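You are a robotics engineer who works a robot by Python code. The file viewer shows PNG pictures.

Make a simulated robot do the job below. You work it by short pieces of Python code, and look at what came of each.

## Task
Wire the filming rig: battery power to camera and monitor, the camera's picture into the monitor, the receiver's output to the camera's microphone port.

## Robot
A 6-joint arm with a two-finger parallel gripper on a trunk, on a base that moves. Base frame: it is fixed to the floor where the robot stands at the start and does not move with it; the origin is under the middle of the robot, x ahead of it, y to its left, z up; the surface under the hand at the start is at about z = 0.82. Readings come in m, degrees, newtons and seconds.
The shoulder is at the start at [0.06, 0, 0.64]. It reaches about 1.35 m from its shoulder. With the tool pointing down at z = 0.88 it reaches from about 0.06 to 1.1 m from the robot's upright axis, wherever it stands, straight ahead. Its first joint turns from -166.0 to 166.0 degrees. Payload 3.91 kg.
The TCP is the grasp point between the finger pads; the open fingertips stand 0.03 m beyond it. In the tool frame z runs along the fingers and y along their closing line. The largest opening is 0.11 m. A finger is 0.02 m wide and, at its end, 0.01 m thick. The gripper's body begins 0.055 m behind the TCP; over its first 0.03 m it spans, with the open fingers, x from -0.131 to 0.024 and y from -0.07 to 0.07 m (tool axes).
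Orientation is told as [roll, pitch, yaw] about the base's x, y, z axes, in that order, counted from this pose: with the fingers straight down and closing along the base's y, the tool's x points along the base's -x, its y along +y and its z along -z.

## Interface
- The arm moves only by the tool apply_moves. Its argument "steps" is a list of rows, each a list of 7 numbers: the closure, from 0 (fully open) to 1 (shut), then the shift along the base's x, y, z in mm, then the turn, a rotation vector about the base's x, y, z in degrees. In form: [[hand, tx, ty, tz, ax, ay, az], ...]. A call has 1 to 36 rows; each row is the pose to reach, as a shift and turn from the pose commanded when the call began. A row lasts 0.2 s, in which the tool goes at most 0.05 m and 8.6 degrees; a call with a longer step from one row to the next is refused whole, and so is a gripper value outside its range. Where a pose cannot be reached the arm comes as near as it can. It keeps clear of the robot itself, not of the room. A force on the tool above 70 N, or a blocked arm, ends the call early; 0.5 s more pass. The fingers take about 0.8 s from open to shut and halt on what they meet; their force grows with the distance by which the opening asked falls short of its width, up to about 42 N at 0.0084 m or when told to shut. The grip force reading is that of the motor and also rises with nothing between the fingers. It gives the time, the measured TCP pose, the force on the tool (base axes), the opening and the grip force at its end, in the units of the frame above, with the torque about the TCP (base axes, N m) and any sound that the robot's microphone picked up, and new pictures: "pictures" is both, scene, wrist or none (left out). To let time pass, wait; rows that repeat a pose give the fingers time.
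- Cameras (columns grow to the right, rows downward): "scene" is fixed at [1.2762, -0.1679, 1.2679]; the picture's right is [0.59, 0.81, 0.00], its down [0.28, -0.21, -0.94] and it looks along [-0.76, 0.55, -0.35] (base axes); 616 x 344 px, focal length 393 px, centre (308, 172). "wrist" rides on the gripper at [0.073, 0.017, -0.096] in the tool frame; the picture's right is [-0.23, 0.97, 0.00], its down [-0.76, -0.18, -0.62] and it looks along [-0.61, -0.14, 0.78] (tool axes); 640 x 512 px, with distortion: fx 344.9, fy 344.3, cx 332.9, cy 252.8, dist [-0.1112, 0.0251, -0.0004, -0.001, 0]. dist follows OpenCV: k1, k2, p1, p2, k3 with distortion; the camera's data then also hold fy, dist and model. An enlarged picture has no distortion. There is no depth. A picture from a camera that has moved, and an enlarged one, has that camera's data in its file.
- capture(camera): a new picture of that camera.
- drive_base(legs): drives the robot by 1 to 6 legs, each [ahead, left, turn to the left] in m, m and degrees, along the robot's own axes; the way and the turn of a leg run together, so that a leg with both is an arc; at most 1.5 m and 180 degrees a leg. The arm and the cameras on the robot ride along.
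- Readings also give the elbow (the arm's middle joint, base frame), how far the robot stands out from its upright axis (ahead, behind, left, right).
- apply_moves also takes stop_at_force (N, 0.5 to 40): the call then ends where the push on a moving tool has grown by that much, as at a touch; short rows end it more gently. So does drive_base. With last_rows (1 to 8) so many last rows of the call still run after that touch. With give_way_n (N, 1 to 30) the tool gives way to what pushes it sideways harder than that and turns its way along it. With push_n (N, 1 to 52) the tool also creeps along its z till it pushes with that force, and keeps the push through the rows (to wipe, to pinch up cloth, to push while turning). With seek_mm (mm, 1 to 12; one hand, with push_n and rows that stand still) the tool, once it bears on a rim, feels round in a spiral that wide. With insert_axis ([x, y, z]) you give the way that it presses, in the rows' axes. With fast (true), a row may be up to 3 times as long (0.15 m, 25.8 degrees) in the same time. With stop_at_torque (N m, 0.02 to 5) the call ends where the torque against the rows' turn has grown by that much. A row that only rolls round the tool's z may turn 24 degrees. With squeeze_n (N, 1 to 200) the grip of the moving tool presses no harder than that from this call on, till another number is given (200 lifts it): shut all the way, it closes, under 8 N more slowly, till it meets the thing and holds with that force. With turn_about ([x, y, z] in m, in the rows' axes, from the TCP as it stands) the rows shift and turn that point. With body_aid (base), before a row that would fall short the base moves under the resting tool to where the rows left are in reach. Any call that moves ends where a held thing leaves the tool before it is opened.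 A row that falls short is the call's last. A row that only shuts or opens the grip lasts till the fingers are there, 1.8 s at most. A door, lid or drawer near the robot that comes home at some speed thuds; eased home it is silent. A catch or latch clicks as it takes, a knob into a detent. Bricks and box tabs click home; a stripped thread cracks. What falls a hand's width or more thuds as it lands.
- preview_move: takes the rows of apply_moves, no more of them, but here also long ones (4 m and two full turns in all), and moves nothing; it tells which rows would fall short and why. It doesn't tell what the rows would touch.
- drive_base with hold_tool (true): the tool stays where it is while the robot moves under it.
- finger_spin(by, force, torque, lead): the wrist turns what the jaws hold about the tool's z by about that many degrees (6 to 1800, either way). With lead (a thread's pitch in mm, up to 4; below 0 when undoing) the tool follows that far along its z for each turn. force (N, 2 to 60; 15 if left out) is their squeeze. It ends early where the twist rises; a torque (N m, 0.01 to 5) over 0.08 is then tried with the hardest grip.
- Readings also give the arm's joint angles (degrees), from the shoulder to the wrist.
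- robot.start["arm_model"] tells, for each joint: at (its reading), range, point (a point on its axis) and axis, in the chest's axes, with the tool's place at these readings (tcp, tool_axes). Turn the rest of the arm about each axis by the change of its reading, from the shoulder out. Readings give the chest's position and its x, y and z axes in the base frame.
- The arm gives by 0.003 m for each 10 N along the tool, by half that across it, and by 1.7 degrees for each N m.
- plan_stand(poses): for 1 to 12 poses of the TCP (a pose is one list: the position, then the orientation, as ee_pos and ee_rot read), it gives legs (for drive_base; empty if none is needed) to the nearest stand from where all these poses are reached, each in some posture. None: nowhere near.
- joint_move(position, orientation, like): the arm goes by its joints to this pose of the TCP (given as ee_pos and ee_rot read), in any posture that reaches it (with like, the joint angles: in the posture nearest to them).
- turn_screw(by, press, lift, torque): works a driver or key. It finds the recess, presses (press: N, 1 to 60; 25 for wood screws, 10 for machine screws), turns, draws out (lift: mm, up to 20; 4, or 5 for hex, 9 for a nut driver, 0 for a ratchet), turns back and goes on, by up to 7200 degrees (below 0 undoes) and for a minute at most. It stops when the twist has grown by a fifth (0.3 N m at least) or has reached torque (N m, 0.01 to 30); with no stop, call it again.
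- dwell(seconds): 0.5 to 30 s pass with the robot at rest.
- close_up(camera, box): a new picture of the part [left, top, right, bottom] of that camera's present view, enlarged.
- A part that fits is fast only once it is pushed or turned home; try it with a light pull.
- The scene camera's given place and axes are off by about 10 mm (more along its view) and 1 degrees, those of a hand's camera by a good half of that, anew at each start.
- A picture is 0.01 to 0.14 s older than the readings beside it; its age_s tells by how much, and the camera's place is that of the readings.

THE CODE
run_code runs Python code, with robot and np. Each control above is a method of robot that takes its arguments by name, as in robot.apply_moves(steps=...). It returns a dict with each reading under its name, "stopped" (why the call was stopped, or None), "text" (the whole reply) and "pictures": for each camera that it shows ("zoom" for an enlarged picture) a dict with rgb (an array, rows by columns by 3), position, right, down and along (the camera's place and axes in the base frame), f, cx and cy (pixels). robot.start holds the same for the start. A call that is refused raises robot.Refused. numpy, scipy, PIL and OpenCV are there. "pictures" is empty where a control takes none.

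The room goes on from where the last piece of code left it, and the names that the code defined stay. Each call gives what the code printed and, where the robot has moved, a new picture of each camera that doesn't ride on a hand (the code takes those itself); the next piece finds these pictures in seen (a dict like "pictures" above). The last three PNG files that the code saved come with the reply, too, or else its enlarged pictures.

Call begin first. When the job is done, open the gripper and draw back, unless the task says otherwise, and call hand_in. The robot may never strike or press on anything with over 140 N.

Request:
begin()

```text
The code runs in /workdir/runs/start0.
clock: 0.0
ee_pos: [0.5228, 0.4131, 1.1794]
ee_rot: [-0.1, 0.0, 0.0]
force: [-0.5, -0.1, 0.7]
wrist_torque: [0.01, 0.03, 0.02]
finger_gap: 0.1101
finger_force: 0.1
joint angles: [-41.9, 4.4, 0.0, 73.5, -0.1, 101.9, 41.9]
elbow: [0.129, 0.0609, 1.2274]
robot x, y, heading: [0.0017, 0.0022, 0.0]
stands out: [0.656, 0.305, 0.485, 0.305]
chest position: [0.0616, 0.0008, 0.6393]
chest axes: [[1.0, 0.0, -0.0027], [0.0, 1.0, -0.0016], [0.0027, 0.0016, 1.0]]
at 0 s; pictures: scene
```

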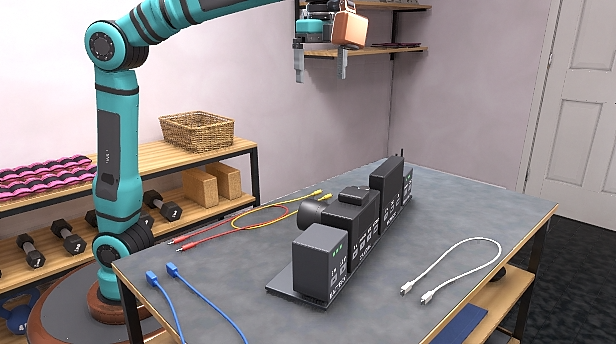

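```python
from PIL import Image
import cv2, json
def save(p,name):
    Image.fromarray(np.asarray(p['rgb']).astype(np.uint8)).save(name)
print(robot.start.keys())
print(robot.start['arm_model'])
r=robot.capture(camera='wrist')
print({k:v for k,v in r['pictures']['wrist'].items() if k!='rgb'})
save(r['pictures']['wrist'],'w.png')
r=robot.close_up(camera='scene',box=[260,140,440,320])
print({k:v for k,v in r['pictures']['zoom'].items() if k!='rgb'})
save(r['pictures']['zoom'],'z1.png')
r=robot.close_up(camera='scene',box=[100,160,360,344])
save(r['pictures']['zoom'],'z2.png')
```

```text
dict_keys(['stopped', 'text', 'clock', 'ee_pos', 'ee_rot', 'force', 'wrist_torque', 'finger_gap', 'finger_force', 'joint angles', 'elbow', 'robot x, y, heading', 'stands out', 'chest position', 'chest axes', 'pictures', 'arm_model'])
{'at': [-41.94, 4.43, 0.0, 73.51, -0.06, 101.93, 41.93], 'range': [[-164.0, 164.0], [-84.0, 118.0], [0.0, 0.0], [2.0, 147.0], [-164.0, 164.0], [-115.0, 115.0], [-172.0, 172.0]], 'point': [[-0.0013, -0.0008, -0.1493], [-0.0017, -0.001, 0.0007], [0.008, 0.0079, 0.178], [0.065, 0.0595, 0.5884], [0.185, 0.1673, 0.6707], [0.4554, 0.4104, 0.7496], [0.4558, 0.4106, 0.6796]], 'axis': [[0.0027, 0.0016, -1.0], [-0.6684, 0.7438, -0.0006], [0.0, 0.0, 0.0], [-0.6684, 0.7438, -0.0006], [0.7268, 0.6533, 0.212], [-0.6682, 0.744, -0.0017], [0.0051, 0.0022, -1.0]], 'slides': [False, False, False, False, False, False, False], 'tcp': [0.4564, 0.4109, 0.5446], 'tool_axes': [[-1.0, 0.0001, -0.0051], [0.0001, 1.0, 0.0022], [0.0051, 0.0022, -1.0]]}
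{'position': array([0.4505, 0.4322, 1.274 ]), 'right': array([0.2278, 0.9737, 0.0015]), 'down': array([ 0.7606, -0.1789,  0.6241]), 'along': array([ 0.6079, -0.141 , -0.7814]), 'f': 344.9, 'cx': 332.9, 'cy': 252.8, 'fy': 344.3, 'dist': array([-0.1112,  0.0251, -0.0004, -0.001 ,  0.    ]), 'model': 'radial', 'age_s': 0.025}
{'position': array([ 1.2762, -0.1679,  1.2679]), 'right': array([0.5913, 0.8065, 0.    ]), 'down': array([ 0.2831, -0.2075, -0.9364]), 'along': array([-0.7552,  0.5537, -0.351 ]), 'f': 751.2, 'cx': 227.7, 'cy': 61.2, 'age_s': 0.103}
at 0 s; pictures: w.png, z1.png, z2.png
```

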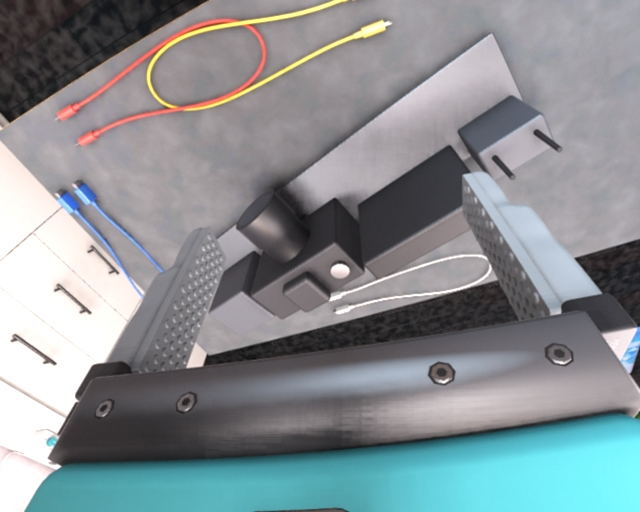

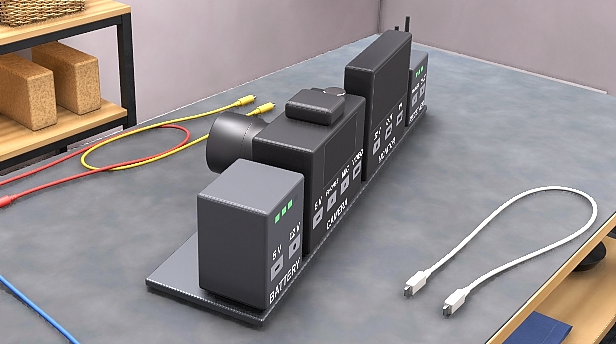

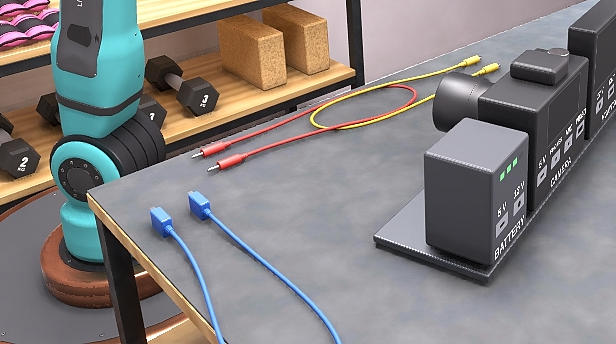

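```python
def zoom(cam,box,name):
    r=robot.close_up(camera=cam,box=box)
    p=r['pictures']['zoom']; save(p,name); return p
z1=zoom('scene',[315,215,395,305],'z1.png')
z2=zoom('scene',[355,160,435,240],'z2.png')
z3=zoom('scene',[390,265,450,315],'z3.png')
print(z1['rgb'].shape)
```

```text
(344, 616, 3)
at 0 s; pictures: z1.png, z2.png, z3.png
```

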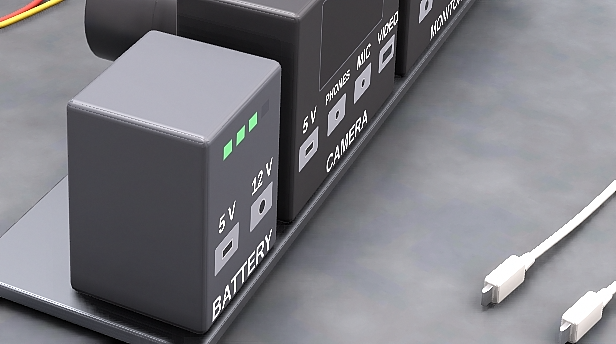

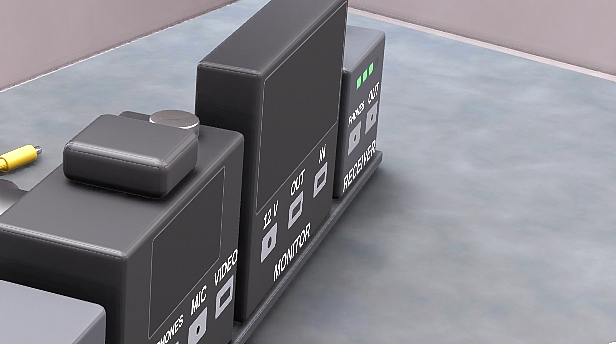

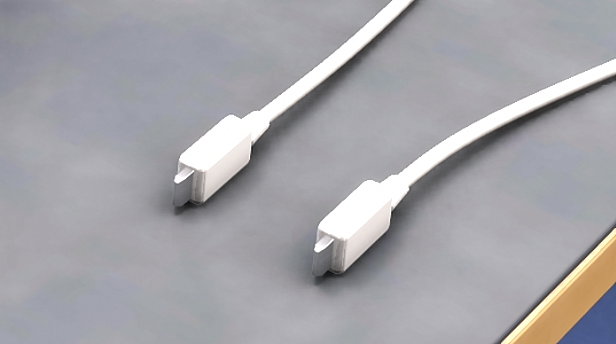

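```python
from scipy.spatial.transform import Rotation as Rot
np.set_printoptions(precision=4,suppress=True,linewidth=160)
R0=np.diag([-1.,1.,-1.])
def rpy2R(rpy): return Rot.from_euler('xyz',rpy,degrees=True).as_matrix()@R0
def R2rpy(R): return Rot.from_matrix(R@R0.T).as_euler('xyz',degrees=True)
def ray(p,u,v):
    fx=p['f']; fy=p.get('fy',fx)
    if p.get('dist') is not None and np.any(np.asarray(p['dist'])!=0):
        K=np.array([[fx,0,p['cx']],[0,fy,p['cy']],[0,0,1.]])
        xy=cv2.undistortPointsIter(np.array([[[u,v]]],float),K,np.asarray(p['dist'],float),None,None,(3,50,1e-9))[0,0]
    else: xy=np.array([(u-p['cx'])/fx,(v-p['cy'])/fy])
    d=xy[0]*np.asarray(p['right'])+xy[1]*np.asarray(p['down'])+np.asarray(p['along'])
    return np.asarray(p['position'],float),d/np.linalg.norm(d)
def onz(p,u,v,z=0.82):
    o,d=ray(p,u,v); return o+d*(z-o[2])/d[2]
def proj(p,X):
    X=np.atleast_2d(X)-np.asarray(p['position'])
    x=X@p['right']/(X@p['along']); y=X@p['down']/(X@p['along'])
    if p.get('dist') is not None:
        k1,k2,p1,p2,k3=p['dist']; r2=x*x+y*y; s=1+k1*r2+k2*r2**2+k3*r2**3
        x,y=x*s+2*p1*x*y+p2*(r2+2*x*x), y*s+p1*(r2+2*y*y)+2*p2*x*y
    return np.stack([p['cx']+p['f']*x,p['cy']+p.get('fy',p['f'])*y],-1)
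def tri(obs):
    A=np.zeros((3,3));b=np.zeros(3);L=[]
    for p,u,v in obs:
        o,d=ray(p,u,v);M=np.eye(3)-np.outer(d,d);A+=M;b+=M@o;L.append((o,M))
    X=np.linalg.solve(A,b); return X,[round(1000*np.linalg.norm(M@(X-o)),2) for o,M in L]
S=robot.start['pictures']['scene']
for n,uv in dict(c1=(112,263),c2=(558,204),c3=(390,157),c4=(422,343),plate1=(265,290),plate2=(326,311),plate3=(412,201),w1=(406,288),w2=(426,297),wl=(490,240),b1=(152,278),b2=(172,270),r1=(180,239),r2=(188,246),y1=(316,193),y2=(326,197)).items():
    print(n,onz(S,*uv))
W0=robot.capture(camera='wrist')['pictures']['wrist']
for n,a,b in [('r1',(180,239),(68,111)),('r2',(188,246),(88,138)),('y2',(326,197),(374,29)),('b1',(152,278),(67,202)),('w2',(426,297),(344,309)),('plate',(381,176),(492,33))]:
    print(n,tri([(S,*a),(W0,*b)]))
```

```text
c1 [ 0.4996 -0.0862  0.82  ]
c2 [0.9029 0.9326 0.82  ]
c3 [0.3632 0.869  0.82  ]
c4 [1.0042 0.244  0.82  ]
plate1 [0.7554 0.1178 0.82  ]
plate2 [0.8638 0.1718 0.82  ]
plate3 [0.6601 0.6336 0.82  ]
w1 [0.9019 0.3273 0.82  ]
w2 [0.9395 0.336  0.82  ]
wl [0.8986 0.6102 0.82  ]
b1 [ 0.5982 -0.036   0.82  ]
b2 [0.5948 0.003  0.82  ]
r1 [0.4872 0.0564 0.82  ]
r2 [0.5266 0.0601 0.82  ]
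y1 [0.4631 0.4565 0.82  ]
y2 [0.5015 0.4621 0.82  ]
r1 (array([0.4844, 0.0576, 0.8181]), [np.float64(0.45), np.float64(0.45)])
r2 (array([0.5248, 0.0614, 0.8182]), [np.float64(0.87), np.float64(0.87)])
y2 (array([0.4942, 0.4701, 0.8154]), [np.float64(1.67), np.float64(1.67)])
b1 (array([ 0.6042, -0.0366,  0.8232]), [np.float64(0.8), np.float64(0.8)])
w2 (array([0.941 , 0.3379, 0.8212]), [np.float64(2.73), np.float64(2.73)])
plate (array([0.5344, 0.6131, 0.8506]), [np.float64(21.19), np.float64(21.19)])
at 0 s; pictures: none, as the robot has not moved
```

```python
import pickle, os
ST={'hand':0.0}
LOG=[]
def upd(r):
    ST['r']=r; ST['p']=np.array(r['ee_pos'],float); ST['R']=rpy2R(r['ee_rot']); return r
upd(robot.start)
def show(r=None):
    r=r or ST['r']
    print('pos',np.array(r['ee_pos']),'rot',r['ee_rot'],'F',r['force'],'T',r['wrist_torque'],'gap',r['finger_gap'],'gF',r['finger_force'],'q',r['joint angles'],'stopped',r['stopped'])
def rows_to(p,R=None,hand=None,step=0.03,astep=6.,p0=None,Rs=None):
    p0=ST['p'] if p0 is None else p0; Rs=ST['R'] if Rs is None else Rs
    R=Rs if R is None else R
    hand=ST['hand'] if hand is None else hand
    d=np.asarray(p)-p0; rv=Rot.from_matrix(R@Rs.T).as_rotvec(degrees=True)
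    n=int(max(1,np.ceil(np.linalg.norm(d)/step),np.ceil(np.linalg.norm(rv)/astep)))
    return [[float(hand),*map(float,d*1000*k/n),*map(float,rv*k/n)] for k in range(1,n+1)]
def goto(p,R=None,hand=None,step=0.03,astep=6.,**kw):
    p=np.asarray(p,float); R=ST['R'] if R is None else R
    if hand is not None: ST['hand']=hand
    while True:
        rows=rows_to(p,R,None,step,astep)
        r=upd(robot.apply_moves(steps=rows[:36],**kw))
        if r['stopped'] or len(rows)<=36: break
    if r['stopped']: print('STOP:',r['text'])
    return r
PICS={}
def snap(name,cam='wrist',sv=True):
    r=robot.capture(camera=cam); p=r['pictures'][cam]
    p['ee']=(ST['p'].copy(),ST['R'].copy()); PICS[name]=p
    if sv: save(p,name+'.png')
    return p
def zsnap(name,box,cam='wrist',sv=True):
    r=robot.close_up(camera=cam,box=[int(b) for b in box]); p=r['pictures']['zoom']
    p['ee']=(ST['p'].copy(),ST['R'].copy()); PICS[name]=p
    if sv: save(p,name+'.png')
    return p
r=goto([0.60,0.0,1.15],rpy2R([0,0,0])); show(); print(r['text']); snap('a1')
r=goto([0.85,0.15,1.15],rpy2R([0,0,0])); show(); snap('a2')
r=goto([0.80,0.45,1.15],rpy2R([0,0,0])); show(); snap('a3')
```

```text
pos [0.5981 0.0009 1.152 ] rot [-0.1, 0.1, 0.0] F [0.2, -0.4, 0.2] T [0.01, -0.03, -0.01] gap 0.1101 gF 0.1 q [-0.1, -4.4, 0.0, 86.2, -0.1, 98.1, 0.1] stopped None
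clock: 4.3
ee_pos: [0.5981, 0.0009, 1.152]
ee_rot: [-0.1, 0.1, 0.0]
force: [0.2, -0.4, 0.2]
wrist_torque: [0.01, -0.03, -0.01]
finger_gap: 0.1101
finger_force: 0.1
joint angles: [-0.1, -4.4, 0.0, 86.2, -0.1, 98.1, 0.1]
elbow: [0.0608, 0.0016, 1.2335]
joints allow a turn about the tool's z of: [170.0, -170.0]
robot x, y, heading: [0.0017, 0.0022, 0.0]
stands out: [0.731, 0.305, 0.305, 0.305]
chest position: [0.0613, 0.0, 0.6393]
chest axes: [[1.0, 0.0, -0.0025], [0.0, 1.0, 0.0], [0.0025, 0.0, 1.0]]
pos [0.8511 0.1509 1.1502] rot [0.2, -0.1, 0.0] F [1.3, 0.6, -0.2] T [0.06, 0.01, 0.03] gap 0.1101 gF 0.0 q [-10.7, 24.3, 0.0, 49.4, 0.1, 106.0, 10.8] stopped None
pos [0.8001 0.4495 1.1481] rot [-0.1, 0.0, 0.0] F [0.0, 0.4, -0.1] T [0.06, -0.02, -0.02] gap 0.1101 gF 0.0 q [-31.3, 34.2, 0.0, 33.0, -0.1, 112.4, 31.3] stopped None
at 10 s; pictures: scene, a1.png, a2.png, a3.png
```

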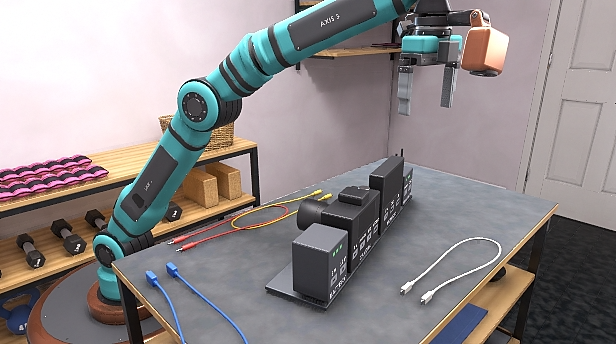

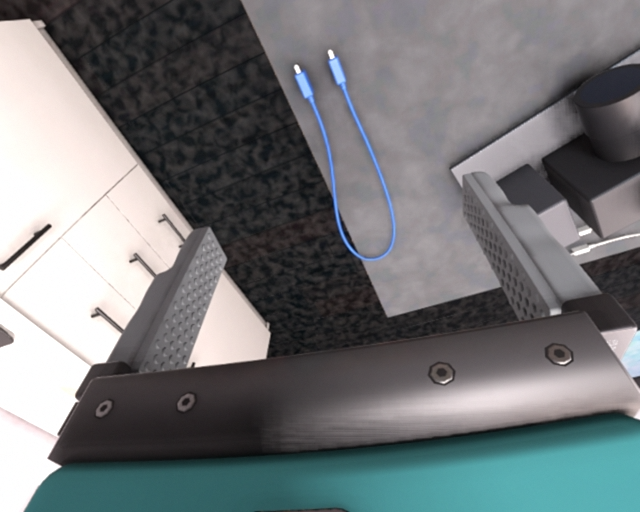

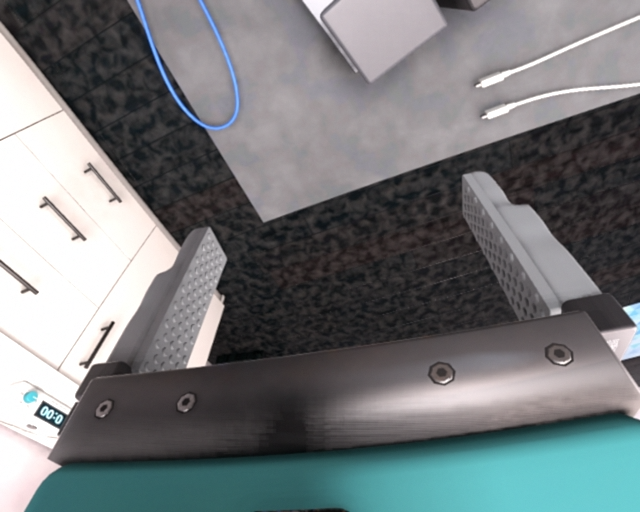

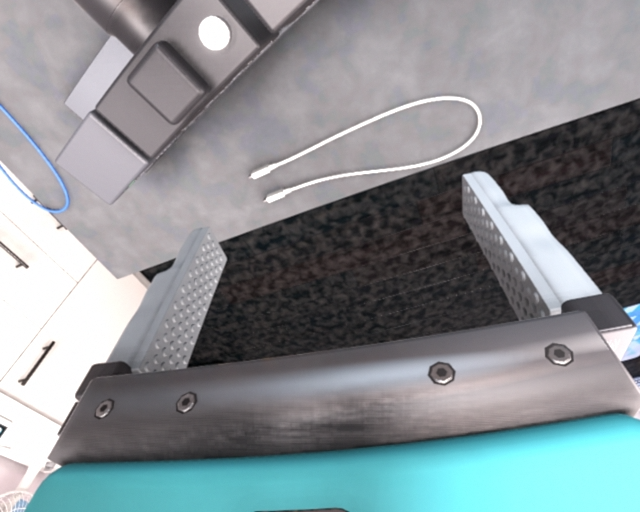

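```python
zsnap('g1',[370,0,540,120],'scene')
a1,a2,a3=PICS['a1'],PICS['a2'],PICS['a3']
print('table corner',onz(a1,388,317),onz(a2,263,222),onz(a3,117,277),tri([(a1,388,317),(a2,263,222),(a3,117,277)]))
print('edge',onz(a1,243,0),onz(a3,639,101))
print('cabinet floor',onz(a1,45,30,0),onz(a1,270,325,0),onz(a2,222,297,0), tri([(a1,270,325),(a2,222,297)]))
print('white',tri([(a2,477,85),(a3,251,177)]),tri([(a2,482,117),(a3,265,201)]))
print('batt top corner',tri([(a2,369,82),(a3,109,203),(S,330,252)]))
r=goto([0.60,0.45,1.25],rpy2R([0,-25,0])); show(); snap('a4')
r=goto([0.50,0.60,1.25],rpy2R([0,-25,60])); show(); snap('a5')
```

```text
table corner [1.0288 0.0061 0.82  ] [1.0288 0.0051 0.82  ] [1.0233 0.0135 0.82  ] (array([1.0298, 0.0056, 0.8163]), [np.float64(2.25), np.float64(1.93), np.float64(3.53)])
edge [ 0.5072 -0.0737  0.82  ] [0.906  0.8208 0.82  ]
cabinet floor [ 0.3678 -0.9135  0.    ] [ 1.9138 -0.6691  0.    ] [ 1.9001 -0.6839  0.    ] (array([ 1.8237, -0.6252,  0.0828]), [np.float64(1.8), np.float64(1.8)])
white (array([0.9019, 0.3142, 0.823 ]), [np.float64(0.32), np.float64(0.32)]) (array([0.9413, 0.3201, 0.8233]), [np.float64(0.16), np.float64(0.16)])
batt top corner (array([0.8511, 0.1855, 0.9232]), [np.float64(0.76), np.float64(1.58), np.float64(2.16)])
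pos [0.5995 0.4506 1.2516] rot [0.1, -25.2, -0.3] F [0.0, 0.1, -0.1] T [-0.04, -0.01, -0.01] gap 0.1101 gF 0.1 q [-44.9, 8.2, 0.0, 63.1, -17.4, 90.1, 42.2] stopped None
pos [0.4996 0.5989 1.2502] rot [-0.2, -24.7, 60.2] F [0.1, 0.3, 0.2] T [0.01, -0.01, 0.0] gap 0.1101 gF 0.0 q [-53.0, 10.3, 0.0, 60.4, 2.8, 84.6, -6.8] stopped None
at 15 s; pictures: scene, g1.png, a4.png, a5.png
```

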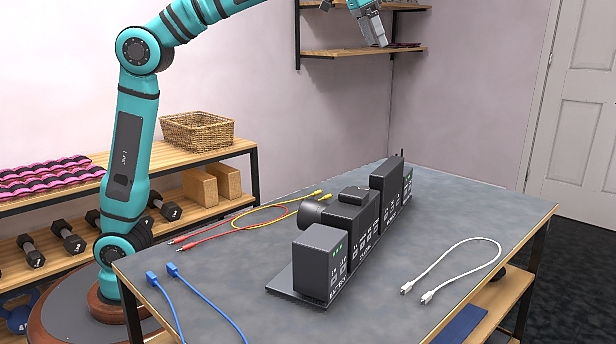

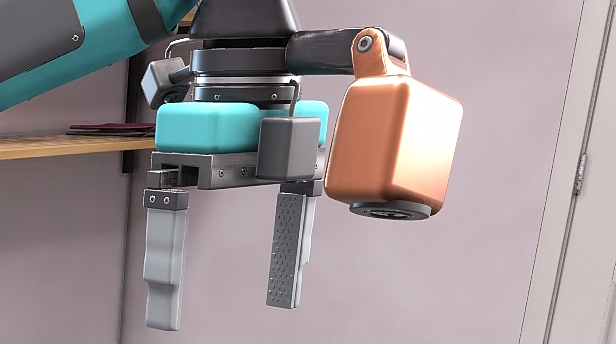

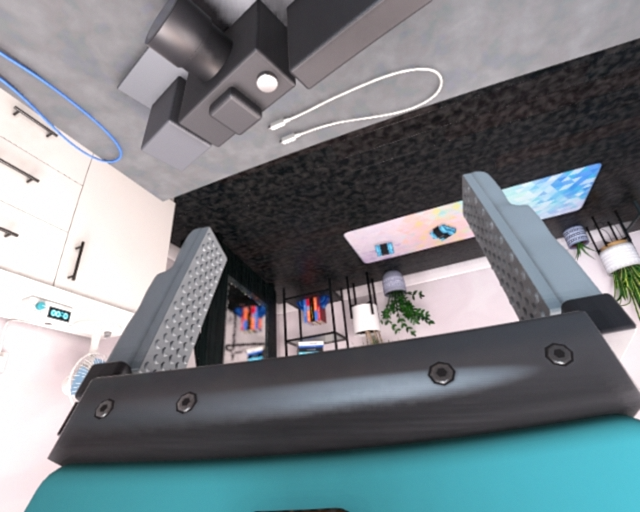

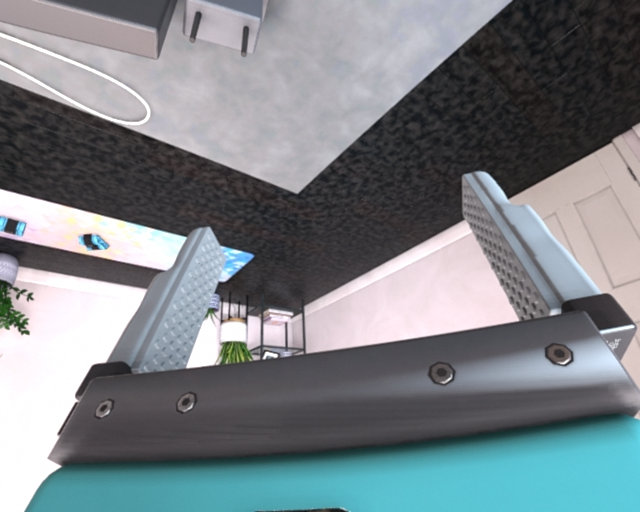

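```python
a5=PICS['a5']
print('corner',onz(a5,297,194),'edge',onz(a5,513,0),'wall',onz(a5,305,306,0),onz(a5,465,221,0),onz(a5,639,124,0),'mat',onz(a5,255,255,0),onz(PICS['a4'],344,235,0),onz(PICS['a4'],602,164,0))
def zat(name,X,half=45,cam='wrist',sv=True,asp=None):
    p=snap('_tmp',cam,sv=False); uv=proj(p,X)[0]
    H,W=p['rgb'].shape[:2]; hw=half*W/H
    b=[uv[0]-hw,uv[1]-half,uv[0]+hw,uv[1]+half]
    b=[max(0,b[0]),max(0,b[1]),min(W,b[2]),min(H,b[3])]
    return zsnap(name,np.round(b),cam,sv)
r=goto([0.55,0.2,1.15],rpy2R([0,-10,8]))
r=goto([0.55,-0.02,1.0],rpy2R([0,-25,8]))
r=goto([0.56,-0.02,0.885],rpy2R([0,-25,8])); show(); snap('b1')
zat('b1z',[0.585,-0.018,0.828],60)
zat('g2',ST['p']+[-0.04,0,0.05],50,'scene')
```

```text
corner [0.883  0.9656 0.82  ] edge [0.3629 0.8825 0.82  ] wall [3.1254 3.2308 0.    ] [1.0407 2.9052 0.    ] [-0.1432  2.7007  0.    ] mat [2.4484 2.0139 0.    ] [2.7809 0.1954 0.    ] [2.4862 2.0099 0.    ]
pos [ 0.558  -0.0199  0.8833] rot [0.1, -25.0, 7.8] F [-0.4, -0.1, 0.5] T [-0.01, 0.04, 0.01] gap 0.1101 gF 0.1 q [4.4, -15.6, 0.0, 126.6, 7.4, 44.6, -16.2] stopped None
at 23 s; pictures: scene, b1.png, b1z.png, g2.png
```

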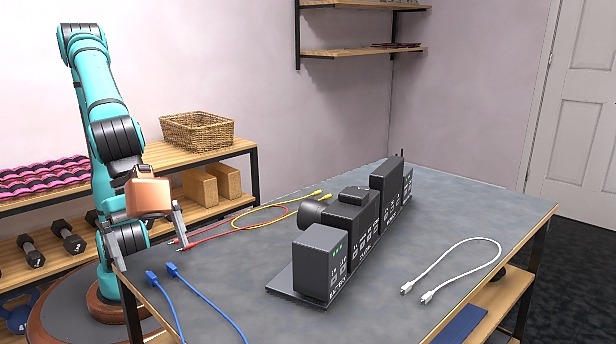

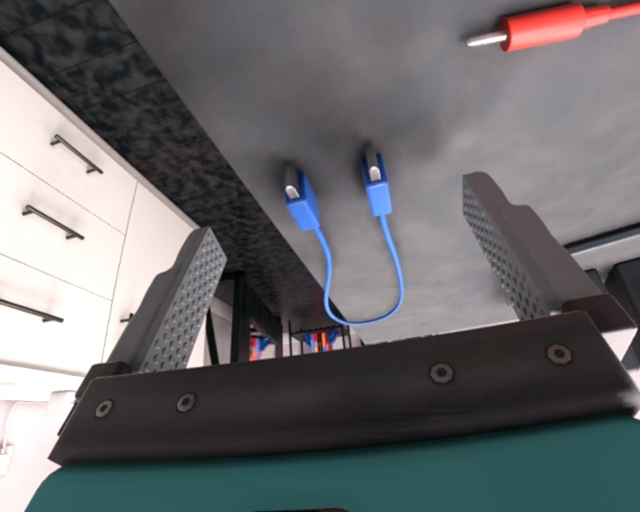

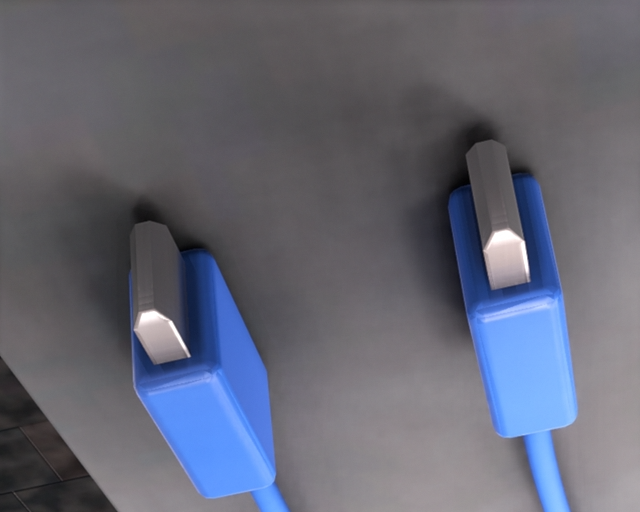

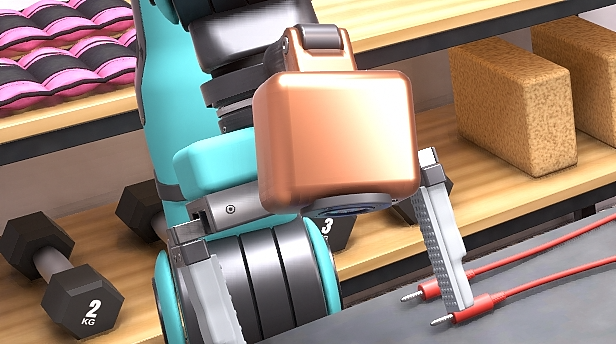

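```python
zsnap('s1',[322,255,358,295],'scene')
zsnap('s2',[345,218,385,262],'scene')
r=goto([0.56,-0.02,0.95],rpy2R([0,-15,8]))
r=goto([0.50,0.06,0.90],rpy2R([0,-10,8])); show(); 
zat('r1z',[0.505,0.055,0.825],70)
```

```text
pos [0.5013 0.0591 0.8993] rot [0.1, -10.0, 8.1] F [0.4, 0.2, -0.4] T [-0.02, 0.01, -0.01] gap 0.1101 gF 0.1 q [-7.7, -16.8, 0.0, 124.0, 0.1, 62.7, -0.5] stopped None
at 25 s; pictures: scene, s1.png, s2.png, r1z.png
```

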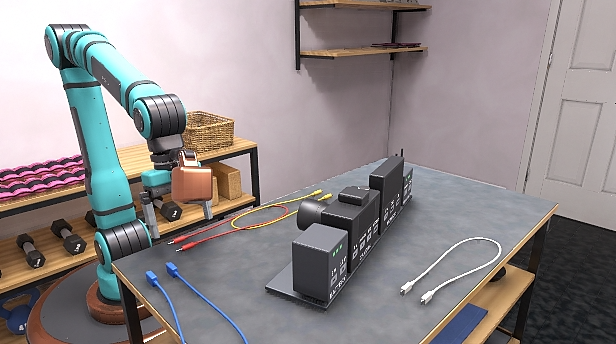

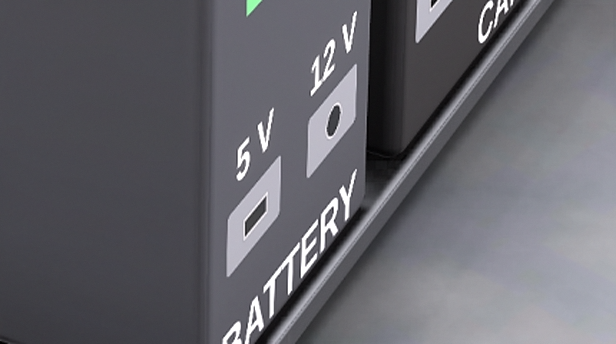

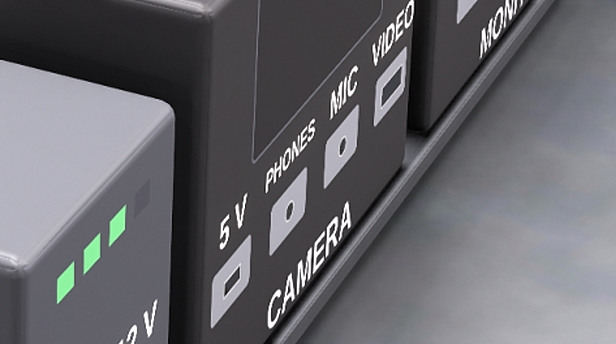

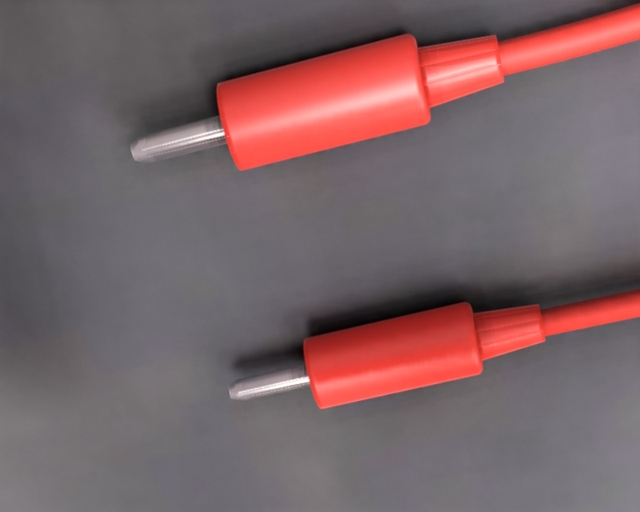

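```python
p=PICS['r1z']
for n,uv in dict(tip=(230,393),f1=(304,341),f2=(319,408),b1=(468,303),b2=(482,374),boot=(544,320)).items(): print(n,onz(p,*uv,0.826))
r=goto([0.48,0.06,0.97],rpy2R([0,0,8]))
r=goto([0.47,0.25,0.97],rpy2R([0,0,8])); show(); snap('c1')
zat('c1z',[0.49,0.25,0.825],110)
r=goto([0.46,0.46,0.94],rpy2R([0,0,8])); show(); 
zat('y1z',[0.48,0.47,0.825],60)
```

```text
tip [0.5252 0.0381 0.826 ]
f1 [0.517  0.0509 0.826 ]
f2 [0.5297 0.0516 0.826 ]
b1 [0.5133 0.076  0.826 ]
b2 [0.5262 0.0778 0.826 ]
boot [0.5175 0.0874 0.826 ]
pos [0.4694 0.2513 0.9699] rot [-0.3, 0.0, 7.9] F [-0.9, 0.5, -0.4] T [-0.02, -0.01, -0.01] gap 0.1101 gF 0.0 q [-31.8, -11.0, 0.0, 111.5, -0.3, 79.4, 23.8] stopped None
pos [0.4606 0.4599 0.9417] rot [0.2, -0.1, 8.0] F [-1.0, 0.4, 0.9] T [0.02, 0.01, -0.01] gap 0.1101 gF 0.0 q [-49.0, 1.7, 0.0, 101.9, 0.1, 76.1, 40.9] stopped None
at 31 s; pictures: scene, c1.png, c1z.png, y1z.png
```

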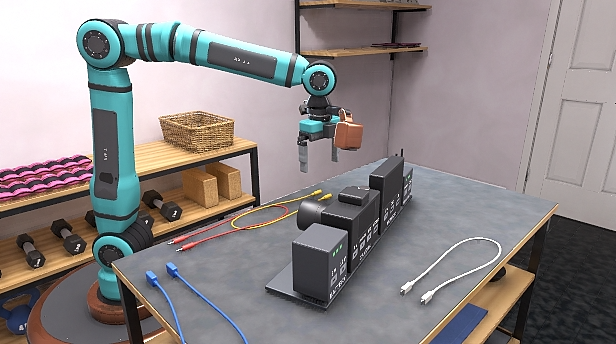

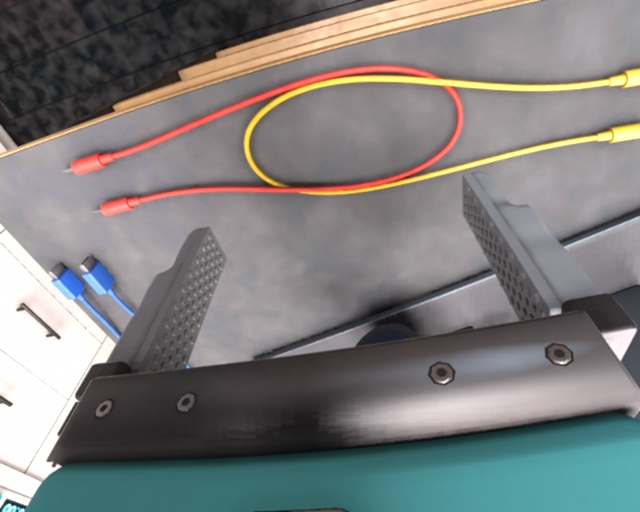

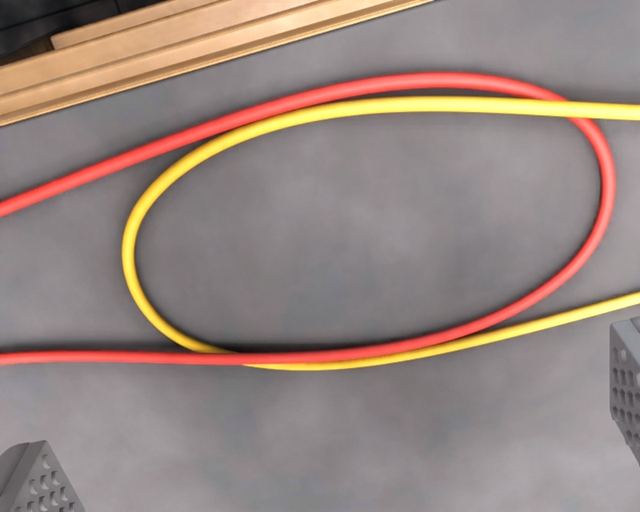

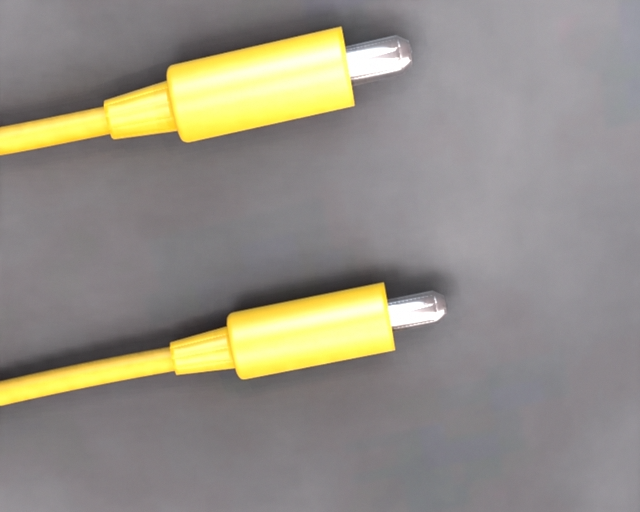

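```python
def grip(h,n=5,**kw):
    ST['hand']=h
    r=upd(robot.apply_moves(steps=[[h,0,0,0,0,0,0]]*n,**kw)); return r
r=goto([0.55,0.13,0.96],rpy2R([0,0,8]))
r=goto([0.58,0.11,0.87],rpy2R([0,0,-20]),hand=0.95); show()
r=grip(0.95); show()
snap('f1')
r=goto([0.58,0.11,0.858]); show()
r=goto([0.58,0.11,0.840],step=0.001,stop_at_force=3); show()
r=upd(robot.dwell(seconds=0.5)); show()
zat('f2',ST['p']+[0,0,-0.01],30,'scene')
r=goto(ST['p']+[0,0,0.03]); show()
```

```text
pos [0.5803 0.109  0.8701] rot [-0.2, 0.5, -20.1] F [0.1, 0.3, 0.6] T [0.02, 0.0, -0.01] gap 0.0059 gF 0.0 q [-11.9, -4.1, 0.0, 115.5, 0.1, 68.9, 31.9] stopped None
pos [0.5808 0.1087 0.8699] rot [-0.3, 0.4, -19.9] F [-0.6, -0.8, -1.2] T [0.02, 0.03, -0.03] gap 0.0059 gF 0.1 q [-11.9, -4.0, 0.0, 115.5, 0.1, 68.9, 31.8] stopped None
pos [0.5811 0.1116 0.8572] rot [-0.3, 0.5, -19.9] F [-0.6, 0.1, 0.8] T [0.0, -0.01, 0.01] gap 0.0059 gF 0.1 q [-12.1, -3.7, 0.0, 116.5, 0.1, 67.5, 31.9] stopped None
STOP: clock: 40.7
ee_pos: [0.5797, 0.1114, 0.8504]
ee_rot: [-0.2, 0.4, -19.9]
force: [-0.1, 1.4, 0.2]
wrist_torque: [0.02, 0.0, -0.04]
finger_gap: 0.0059
finger_force: 0.0
joint angles: [-11.9, -3.5, 0.0, 117.2, 0.1, 66.6, 31.7]
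elbow: [0.0695, 0.0031, 1.2343]
joints allow a turn about the tool's z of: [140.0, -200.0]
robot x, y, heading: [0.0017, 0.0022, 0.0]
stands out: [0.708, 0.305, 0.305, 0.305]
chest position: [0.0616, 0.0015, 0.6402]
chest axes: [[1.0, 0.0, -0.0025], [0.0, 1.0, -0.0004], [0.0025, 0.0004, 1.0]]
stopped in row 12: the force on the tool changed by as much as was asked; the commanded pose now lies on the row's line, as far along as the tool got
pos [0.5797 0.1114 0.8504] rot [-0.2, 0.4, -19.9] F [-0.1, 1.4, 0.2] T [0.02, 0.0, -0.04] gap 0.0059 gF 0.0 q [-11.9, -3.5, 0.0, 117.2, 0.1, 66.6, 31.7] stopped stopped in row 12: the force on the tool changed by as much as was asked; the commanded pose now lies on the row's line, as far along as the tool got
pos [0.5799 0.1108 0.8505] rot [-0.3, 0.4, -19.9] F [0.6, 0.7, 0.5] T [-0.06, 0.01, 0.01] gap 0.0058 gF 0.1 q [-12.0, -3.5, 0.0, 117.2, 0.1, 66.6, 31.9] stopped None
pos [0.5781 0.11   0.8798] rot [-0.2, 0.4, -19.9] F [0.1, 0.0, 0.3] T [-0.03, -0.01, 0.01] gap 0.0055 gF 0.2 q [-12.0, -4.4, 0.0, 114.9, 0.1, 69.8, 31.8] stopped None
at 42 s; pictures: scene, f1.png, f2.png
```

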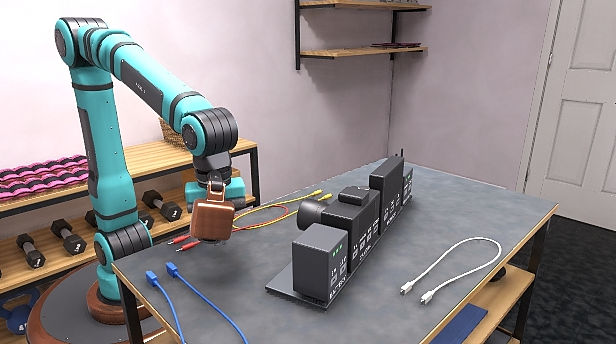

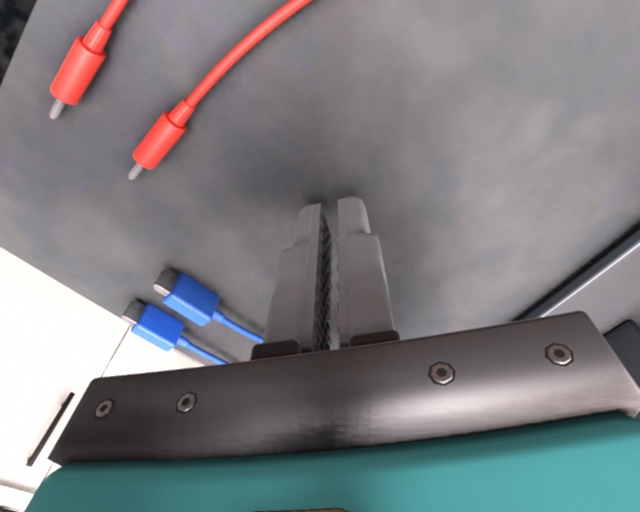

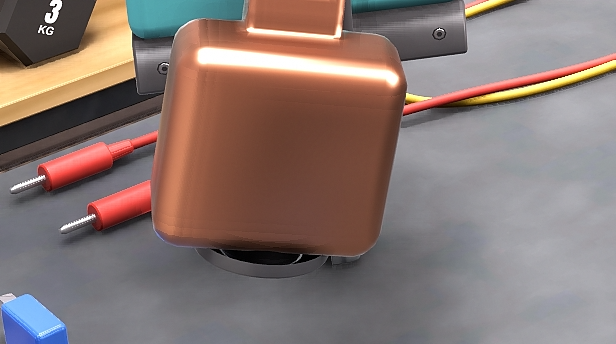

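```python
CMD={'p':ST['p'].copy(),'R':rpy2R([0,0,-20])}
def sync():
    CMD['p']=ST['p'].copy(); CMD['R']=ST['R'].copy()
def send(poses,hand=None,**kw):
    """poses: list of (p,R) absolute commanded poses"""
    if hand is not None: ST['hand']=hand
    r=None
    while poses:
        ch,poses=poses[:36],poses[36:]
        rows=[[float(ST['hand']),*map(float,(np.asarray(p)-CMD['p'])*1000),*map(float,Rot.from_matrix(R@CMD['R'].T).as_rotvec(degrees=True))] for p,R in ch]
        r=upd(robot.apply_moves(steps=rows,**kw))
        if r['stopped']:
            print('STOP:',r['stopped'])
            P=[CMD['p']]+[np.asarray(p) for p,R in ch]; RR=[CMD['R']]+[R for p,R in ch]
            best=None
            for i in range(len(P)-1):
                d=P[i+1]-P[i]; t=np.clip((ST['p']-P[i])@d/max(d@d,1e-12),0,1); q=P[i]+t*d; e=np.linalg.norm(q-ST['p'])
                if best is None or e<best[0]: best=(e,q,RR[i+1])
            CMD['p']=best[1].copy()
            CMD['R']=best[2].copy() if np.linalg.norm(Rot.from_matrix(best[2]@ST['R'].T).as_rotvec(degrees=True))<1.5 else ST['R'].copy()
            if best[0]>0.004: sync()
            return r
        CMD['p']=np.array(ch[-1][0],float); CMD['R']=ch[-1][1].copy()
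    return r
def interp(p0,Ra,p1,Rb,step=0.03,astep=6.):
    d=np.asarray(p1)-p0; rv=Rot.from_matrix(Rb@Ra.T).as_rotvec()
    n=int(max(1,np.ceil(np.linalg.norm(d)/step-1e-9),np.ceil(np.degrees(np.linalg.norm(rv))/astep-1e-9)))
    return [(p0+d*k/n,Rot.from_rotvec(rv*k/n).as_matrix()@Ra) for k in range(1,n+1)]
def plan(wps,step=0.03,astep=6.):
    p0,Ra=CMD['p'],CMD['R']; out=[]
    for p,R in wps:
        R=Ra if R is None else R; p=p0 if p is None else np.asarray(p,float)
        out+=interp(p0,Ra,p,R,step,astep); p0,Ra=p,R
    return out
def path(wps,hand=None,step=0.03,astep=6.,**kw): return send(plan(wps,step,astep),hand,**kw)
def goto(p,R=None,hand=None,step=0.03,astep=6.,**kw): return path([(p,R)],hand,step,astep,**kw)
def rel(d,**kw): return goto(CMD['p']+np.asarray(d,float),None,**kw)
def preview(wps):
    rows=[[float(ST['hand']),*map(float,(np.asarray(p)-CMD['p'])*1000),*map(float,Rot.from_matrix(R@CMD['R'].T).as_rotvec(degrees=True))] for p,R in plan(wps,0.15,25)]
    print(robot.preview_move(steps=rows[:36])['text'])
def H(gap): return 1-gap/0.11
def Y(yaw,tilt=0,roll=0): return rpy2R([roll,-tilt,yaw])
r=path([([0.56,0.09,0.93],Y(-40)),([0.5215,0.064,0.90],Y(-81))],hand=H(0.03)); show()
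snap('r2'); zat('r2z',[0.5215,0.064,0.826],60)
```

```text
pos [0.5233 0.0635 0.8996] rot [-0.2, 0.6, -81.1] F [-0.5, 0.9, 0.1] T [0.01, -0.02, 0.0] gap 0.0297 gF 0.0 q [-7.7, -11.2, 0.0, 119.0, 0.5, 72.3, 88.6] stopped None
at 45 s; pictures: scene, r2.png, r2z.png
```

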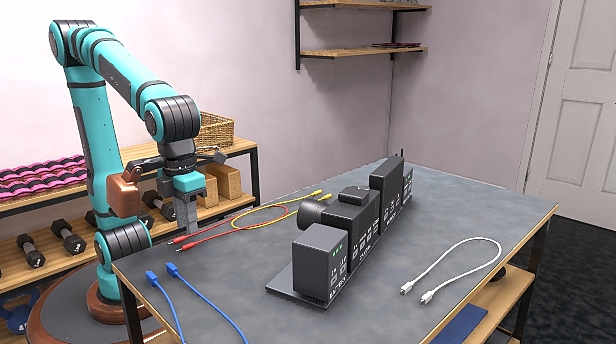

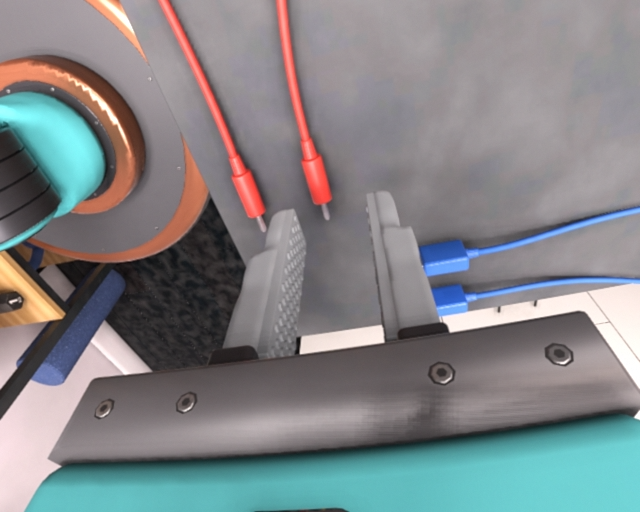

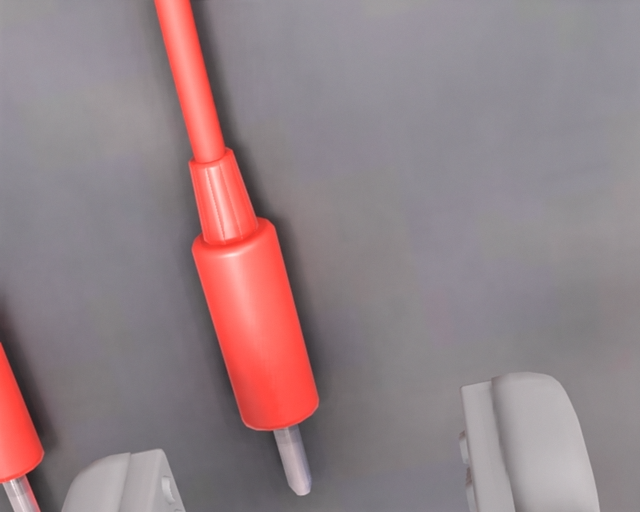

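```python
p=PICS['r2z']
c=onz(p,257,330,0.826); print(c,onz(p,301,490,0.826),onz(p,208,160,0.826))
print('finger tips in tool frame if z=0.03:')
def in_tool(p,u,v,ztool):
    o,d=ray(p,u,v); P,R=p['ee']; o=R.T@(o-P); d=R.T@d; return o+d*(ztool-o[2])/d[2]
print(in_tool(p,462,386,0.03),in_tool(p,162,450,0.03))
r=goto([0.5215,0.064,0.865]); 
r=goto([0.5215,0.064,0.8525],step=0.004,stop_at_force=5); show()
r=grip(1.0,6,squeeze_n=20); show()
snap('r3')
r=rel([0,0.01,0.05],step=0.015); show()
zat('r3z',ST['p']+[0,0,-0.026],60)
```

```text
[0.5126 0.0549 0.826 ] [0.5163 0.0299 0.826 ] [0.509  0.0777 0.826 ]
finger tips in tool frame if z=0.03:
[0.0026 0.0139 0.03  ] [ 0.0023 -0.0175  0.03  ]
pos [0.5226 0.0627 0.8534] rot [-0.3, 0.5, -81.0] F [-0.7, -0.1, -0.5] T [-0.02, 0.0, 0.0] gap 0.0297 gF 0.1 q [-7.6, -9.8, 0.0, 122.9, 0.5, 67.1, 88.4] stopped None
pos [0.5219 0.0635 0.8528] rot [-0.4, 0.3, -81.0] F [0.3, 0.3, -0.4] T [0.03, -0.01, 0.01] gap 0.0098 gF 22.1 q [-7.8, -9.8, 0.0, 123.0, 0.3, 67.1, 88.6] stopped None
pos [0.5221 0.0732 0.9027] rot [-0.3, 0.3, -81.0] F [0.6, 0.2, 0.1] T [0.01, 0.02, 0.02] gap 0.0098 gF 21.8 q [-9.0, -11.1, 0.0, 118.7, 0.2, 72.7, 89.9] stopped None
at 50 s; pictures: scene, r3.png, r3z.png
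```

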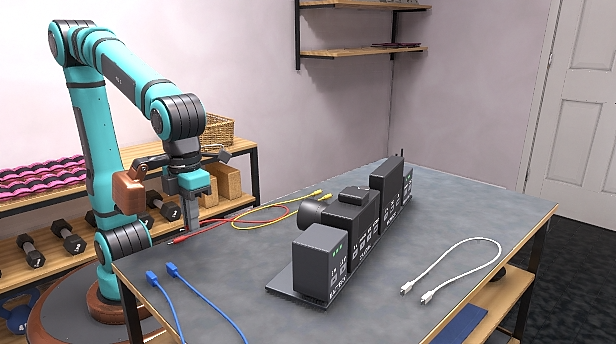

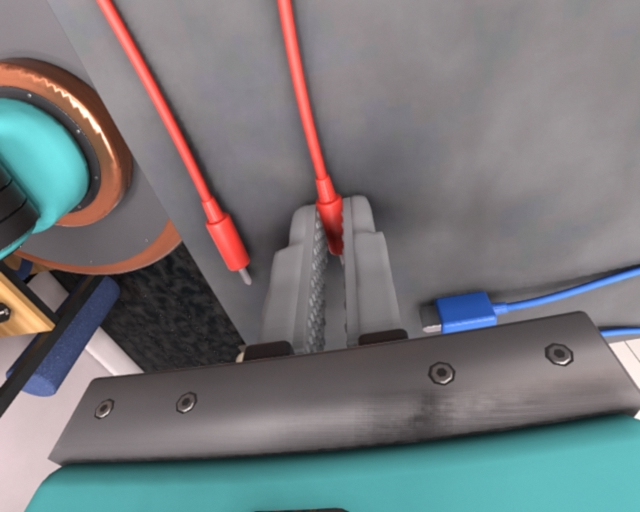

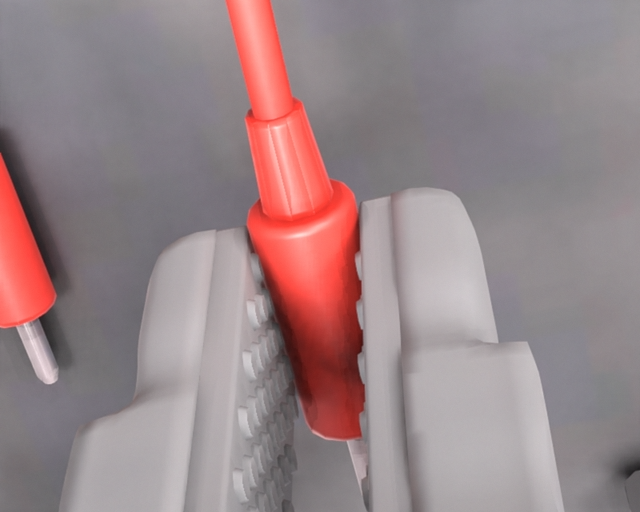

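```python
r=path([([0.55,0.12,0.97],Y(-65)),([0.59,0.22,1.02],Y(-30)),([0.60,0.34,1.04],Y(10))],step=0.02); show()
zsnap('t1',[140,120,400,265],'scene')
r=path([([0.55,0.46,1.03],Y(50)),([0.49,0.55,0.99],Y(85))],step=0.02); show()
zsnap('t2',[140,120,400,265],'scene')
```

```text
pos [0.6022 0.3409 1.0411] rot [-0.2, 0.2, 10.1] F [0.5, 0.3, -0.1] T [0.0, -0.02, 0.0] gap 0.0098 gF 21.7 q [-32.3, 4.0, 0.0, 88.7, -0.1, 87.3, 22.2] stopped None
pos [0.4916 0.5506 0.9908] rot [-0.4, 0.2, 85.1] F [-0.1, 1.3, -1.0] T [0.01, 0.01, 0.01] gap 0.0098 gF 21.7 q [-52.1, 9.7, 0.0, 87.1, -0.5, 83.0, -32.9] stopped None
at 58 s; pictures: scene, t1.png, t2.png
```

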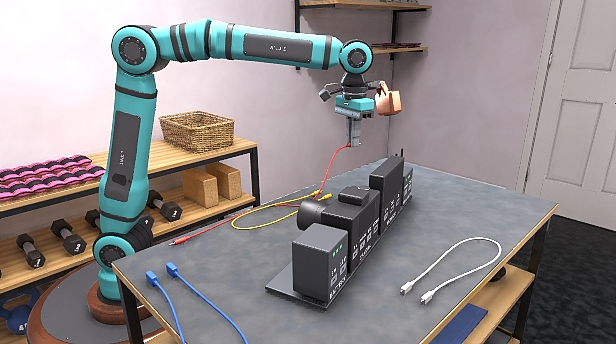

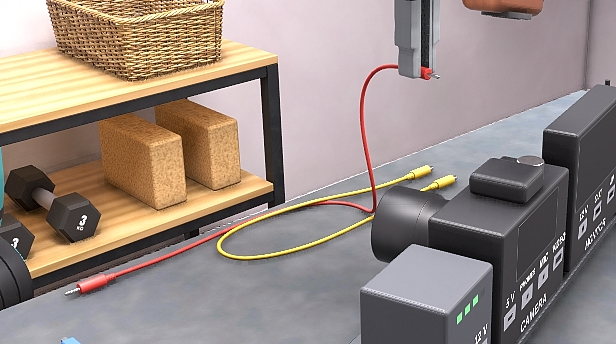

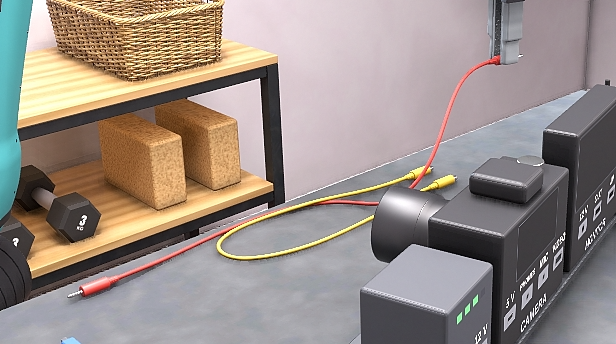

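```python
r=path([([0.445,0.60,0.94],Y(98)),([0.44,0.645,0.88],Y(98)),([0.44,0.655,0.86],Y(98))],step=0.015); show()
r=goto([0.44,0.657,0.8535],step=0.004,stop_at_force=4); show()
r=grip(H(0.035),4); r=rel([0,0,0.06]); show()
r=goto([0.47,0.42,1.02],Y(8)); snap('c2')
zsnap('t3',[140,120,400,265],'scene')
```

```text
pos [0.4408 0.6558 0.8612] rot [0.2, 0.4, 97.8] F [-0.1, -0.5, -0.7] T [0.01, -0.01, 0.0] gap 0.0098 gF 21.2 q [-59.9, 17.2, 0.0, 90.6, -0.3, 72.3, -37.8] stopped None
pos [0.4404 0.6567 0.8549] rot [0.2, 0.4, 97.8] F [-0.6, -0.2, -0.1] T [0.04, 0.03, 0.03] gap 0.0098 gF 22.0 q [-60.0, 17.5, 0.0, 90.9, -0.3, 71.8, -37.7] stopped None
pos [0.4415 0.6562 0.9133] rot [-0.3, 0.1, 97.9] F [0.2, -0.5, 0.0] T [-0.02, 0.0, 0.0] gap 0.0346 gF 0.1 q [-60.0, 16.3, 0.0, 86.3, -0.3, 77.1, -37.7] stopped None
at 68 s; pictures: scene, c2.png, t3.png
```

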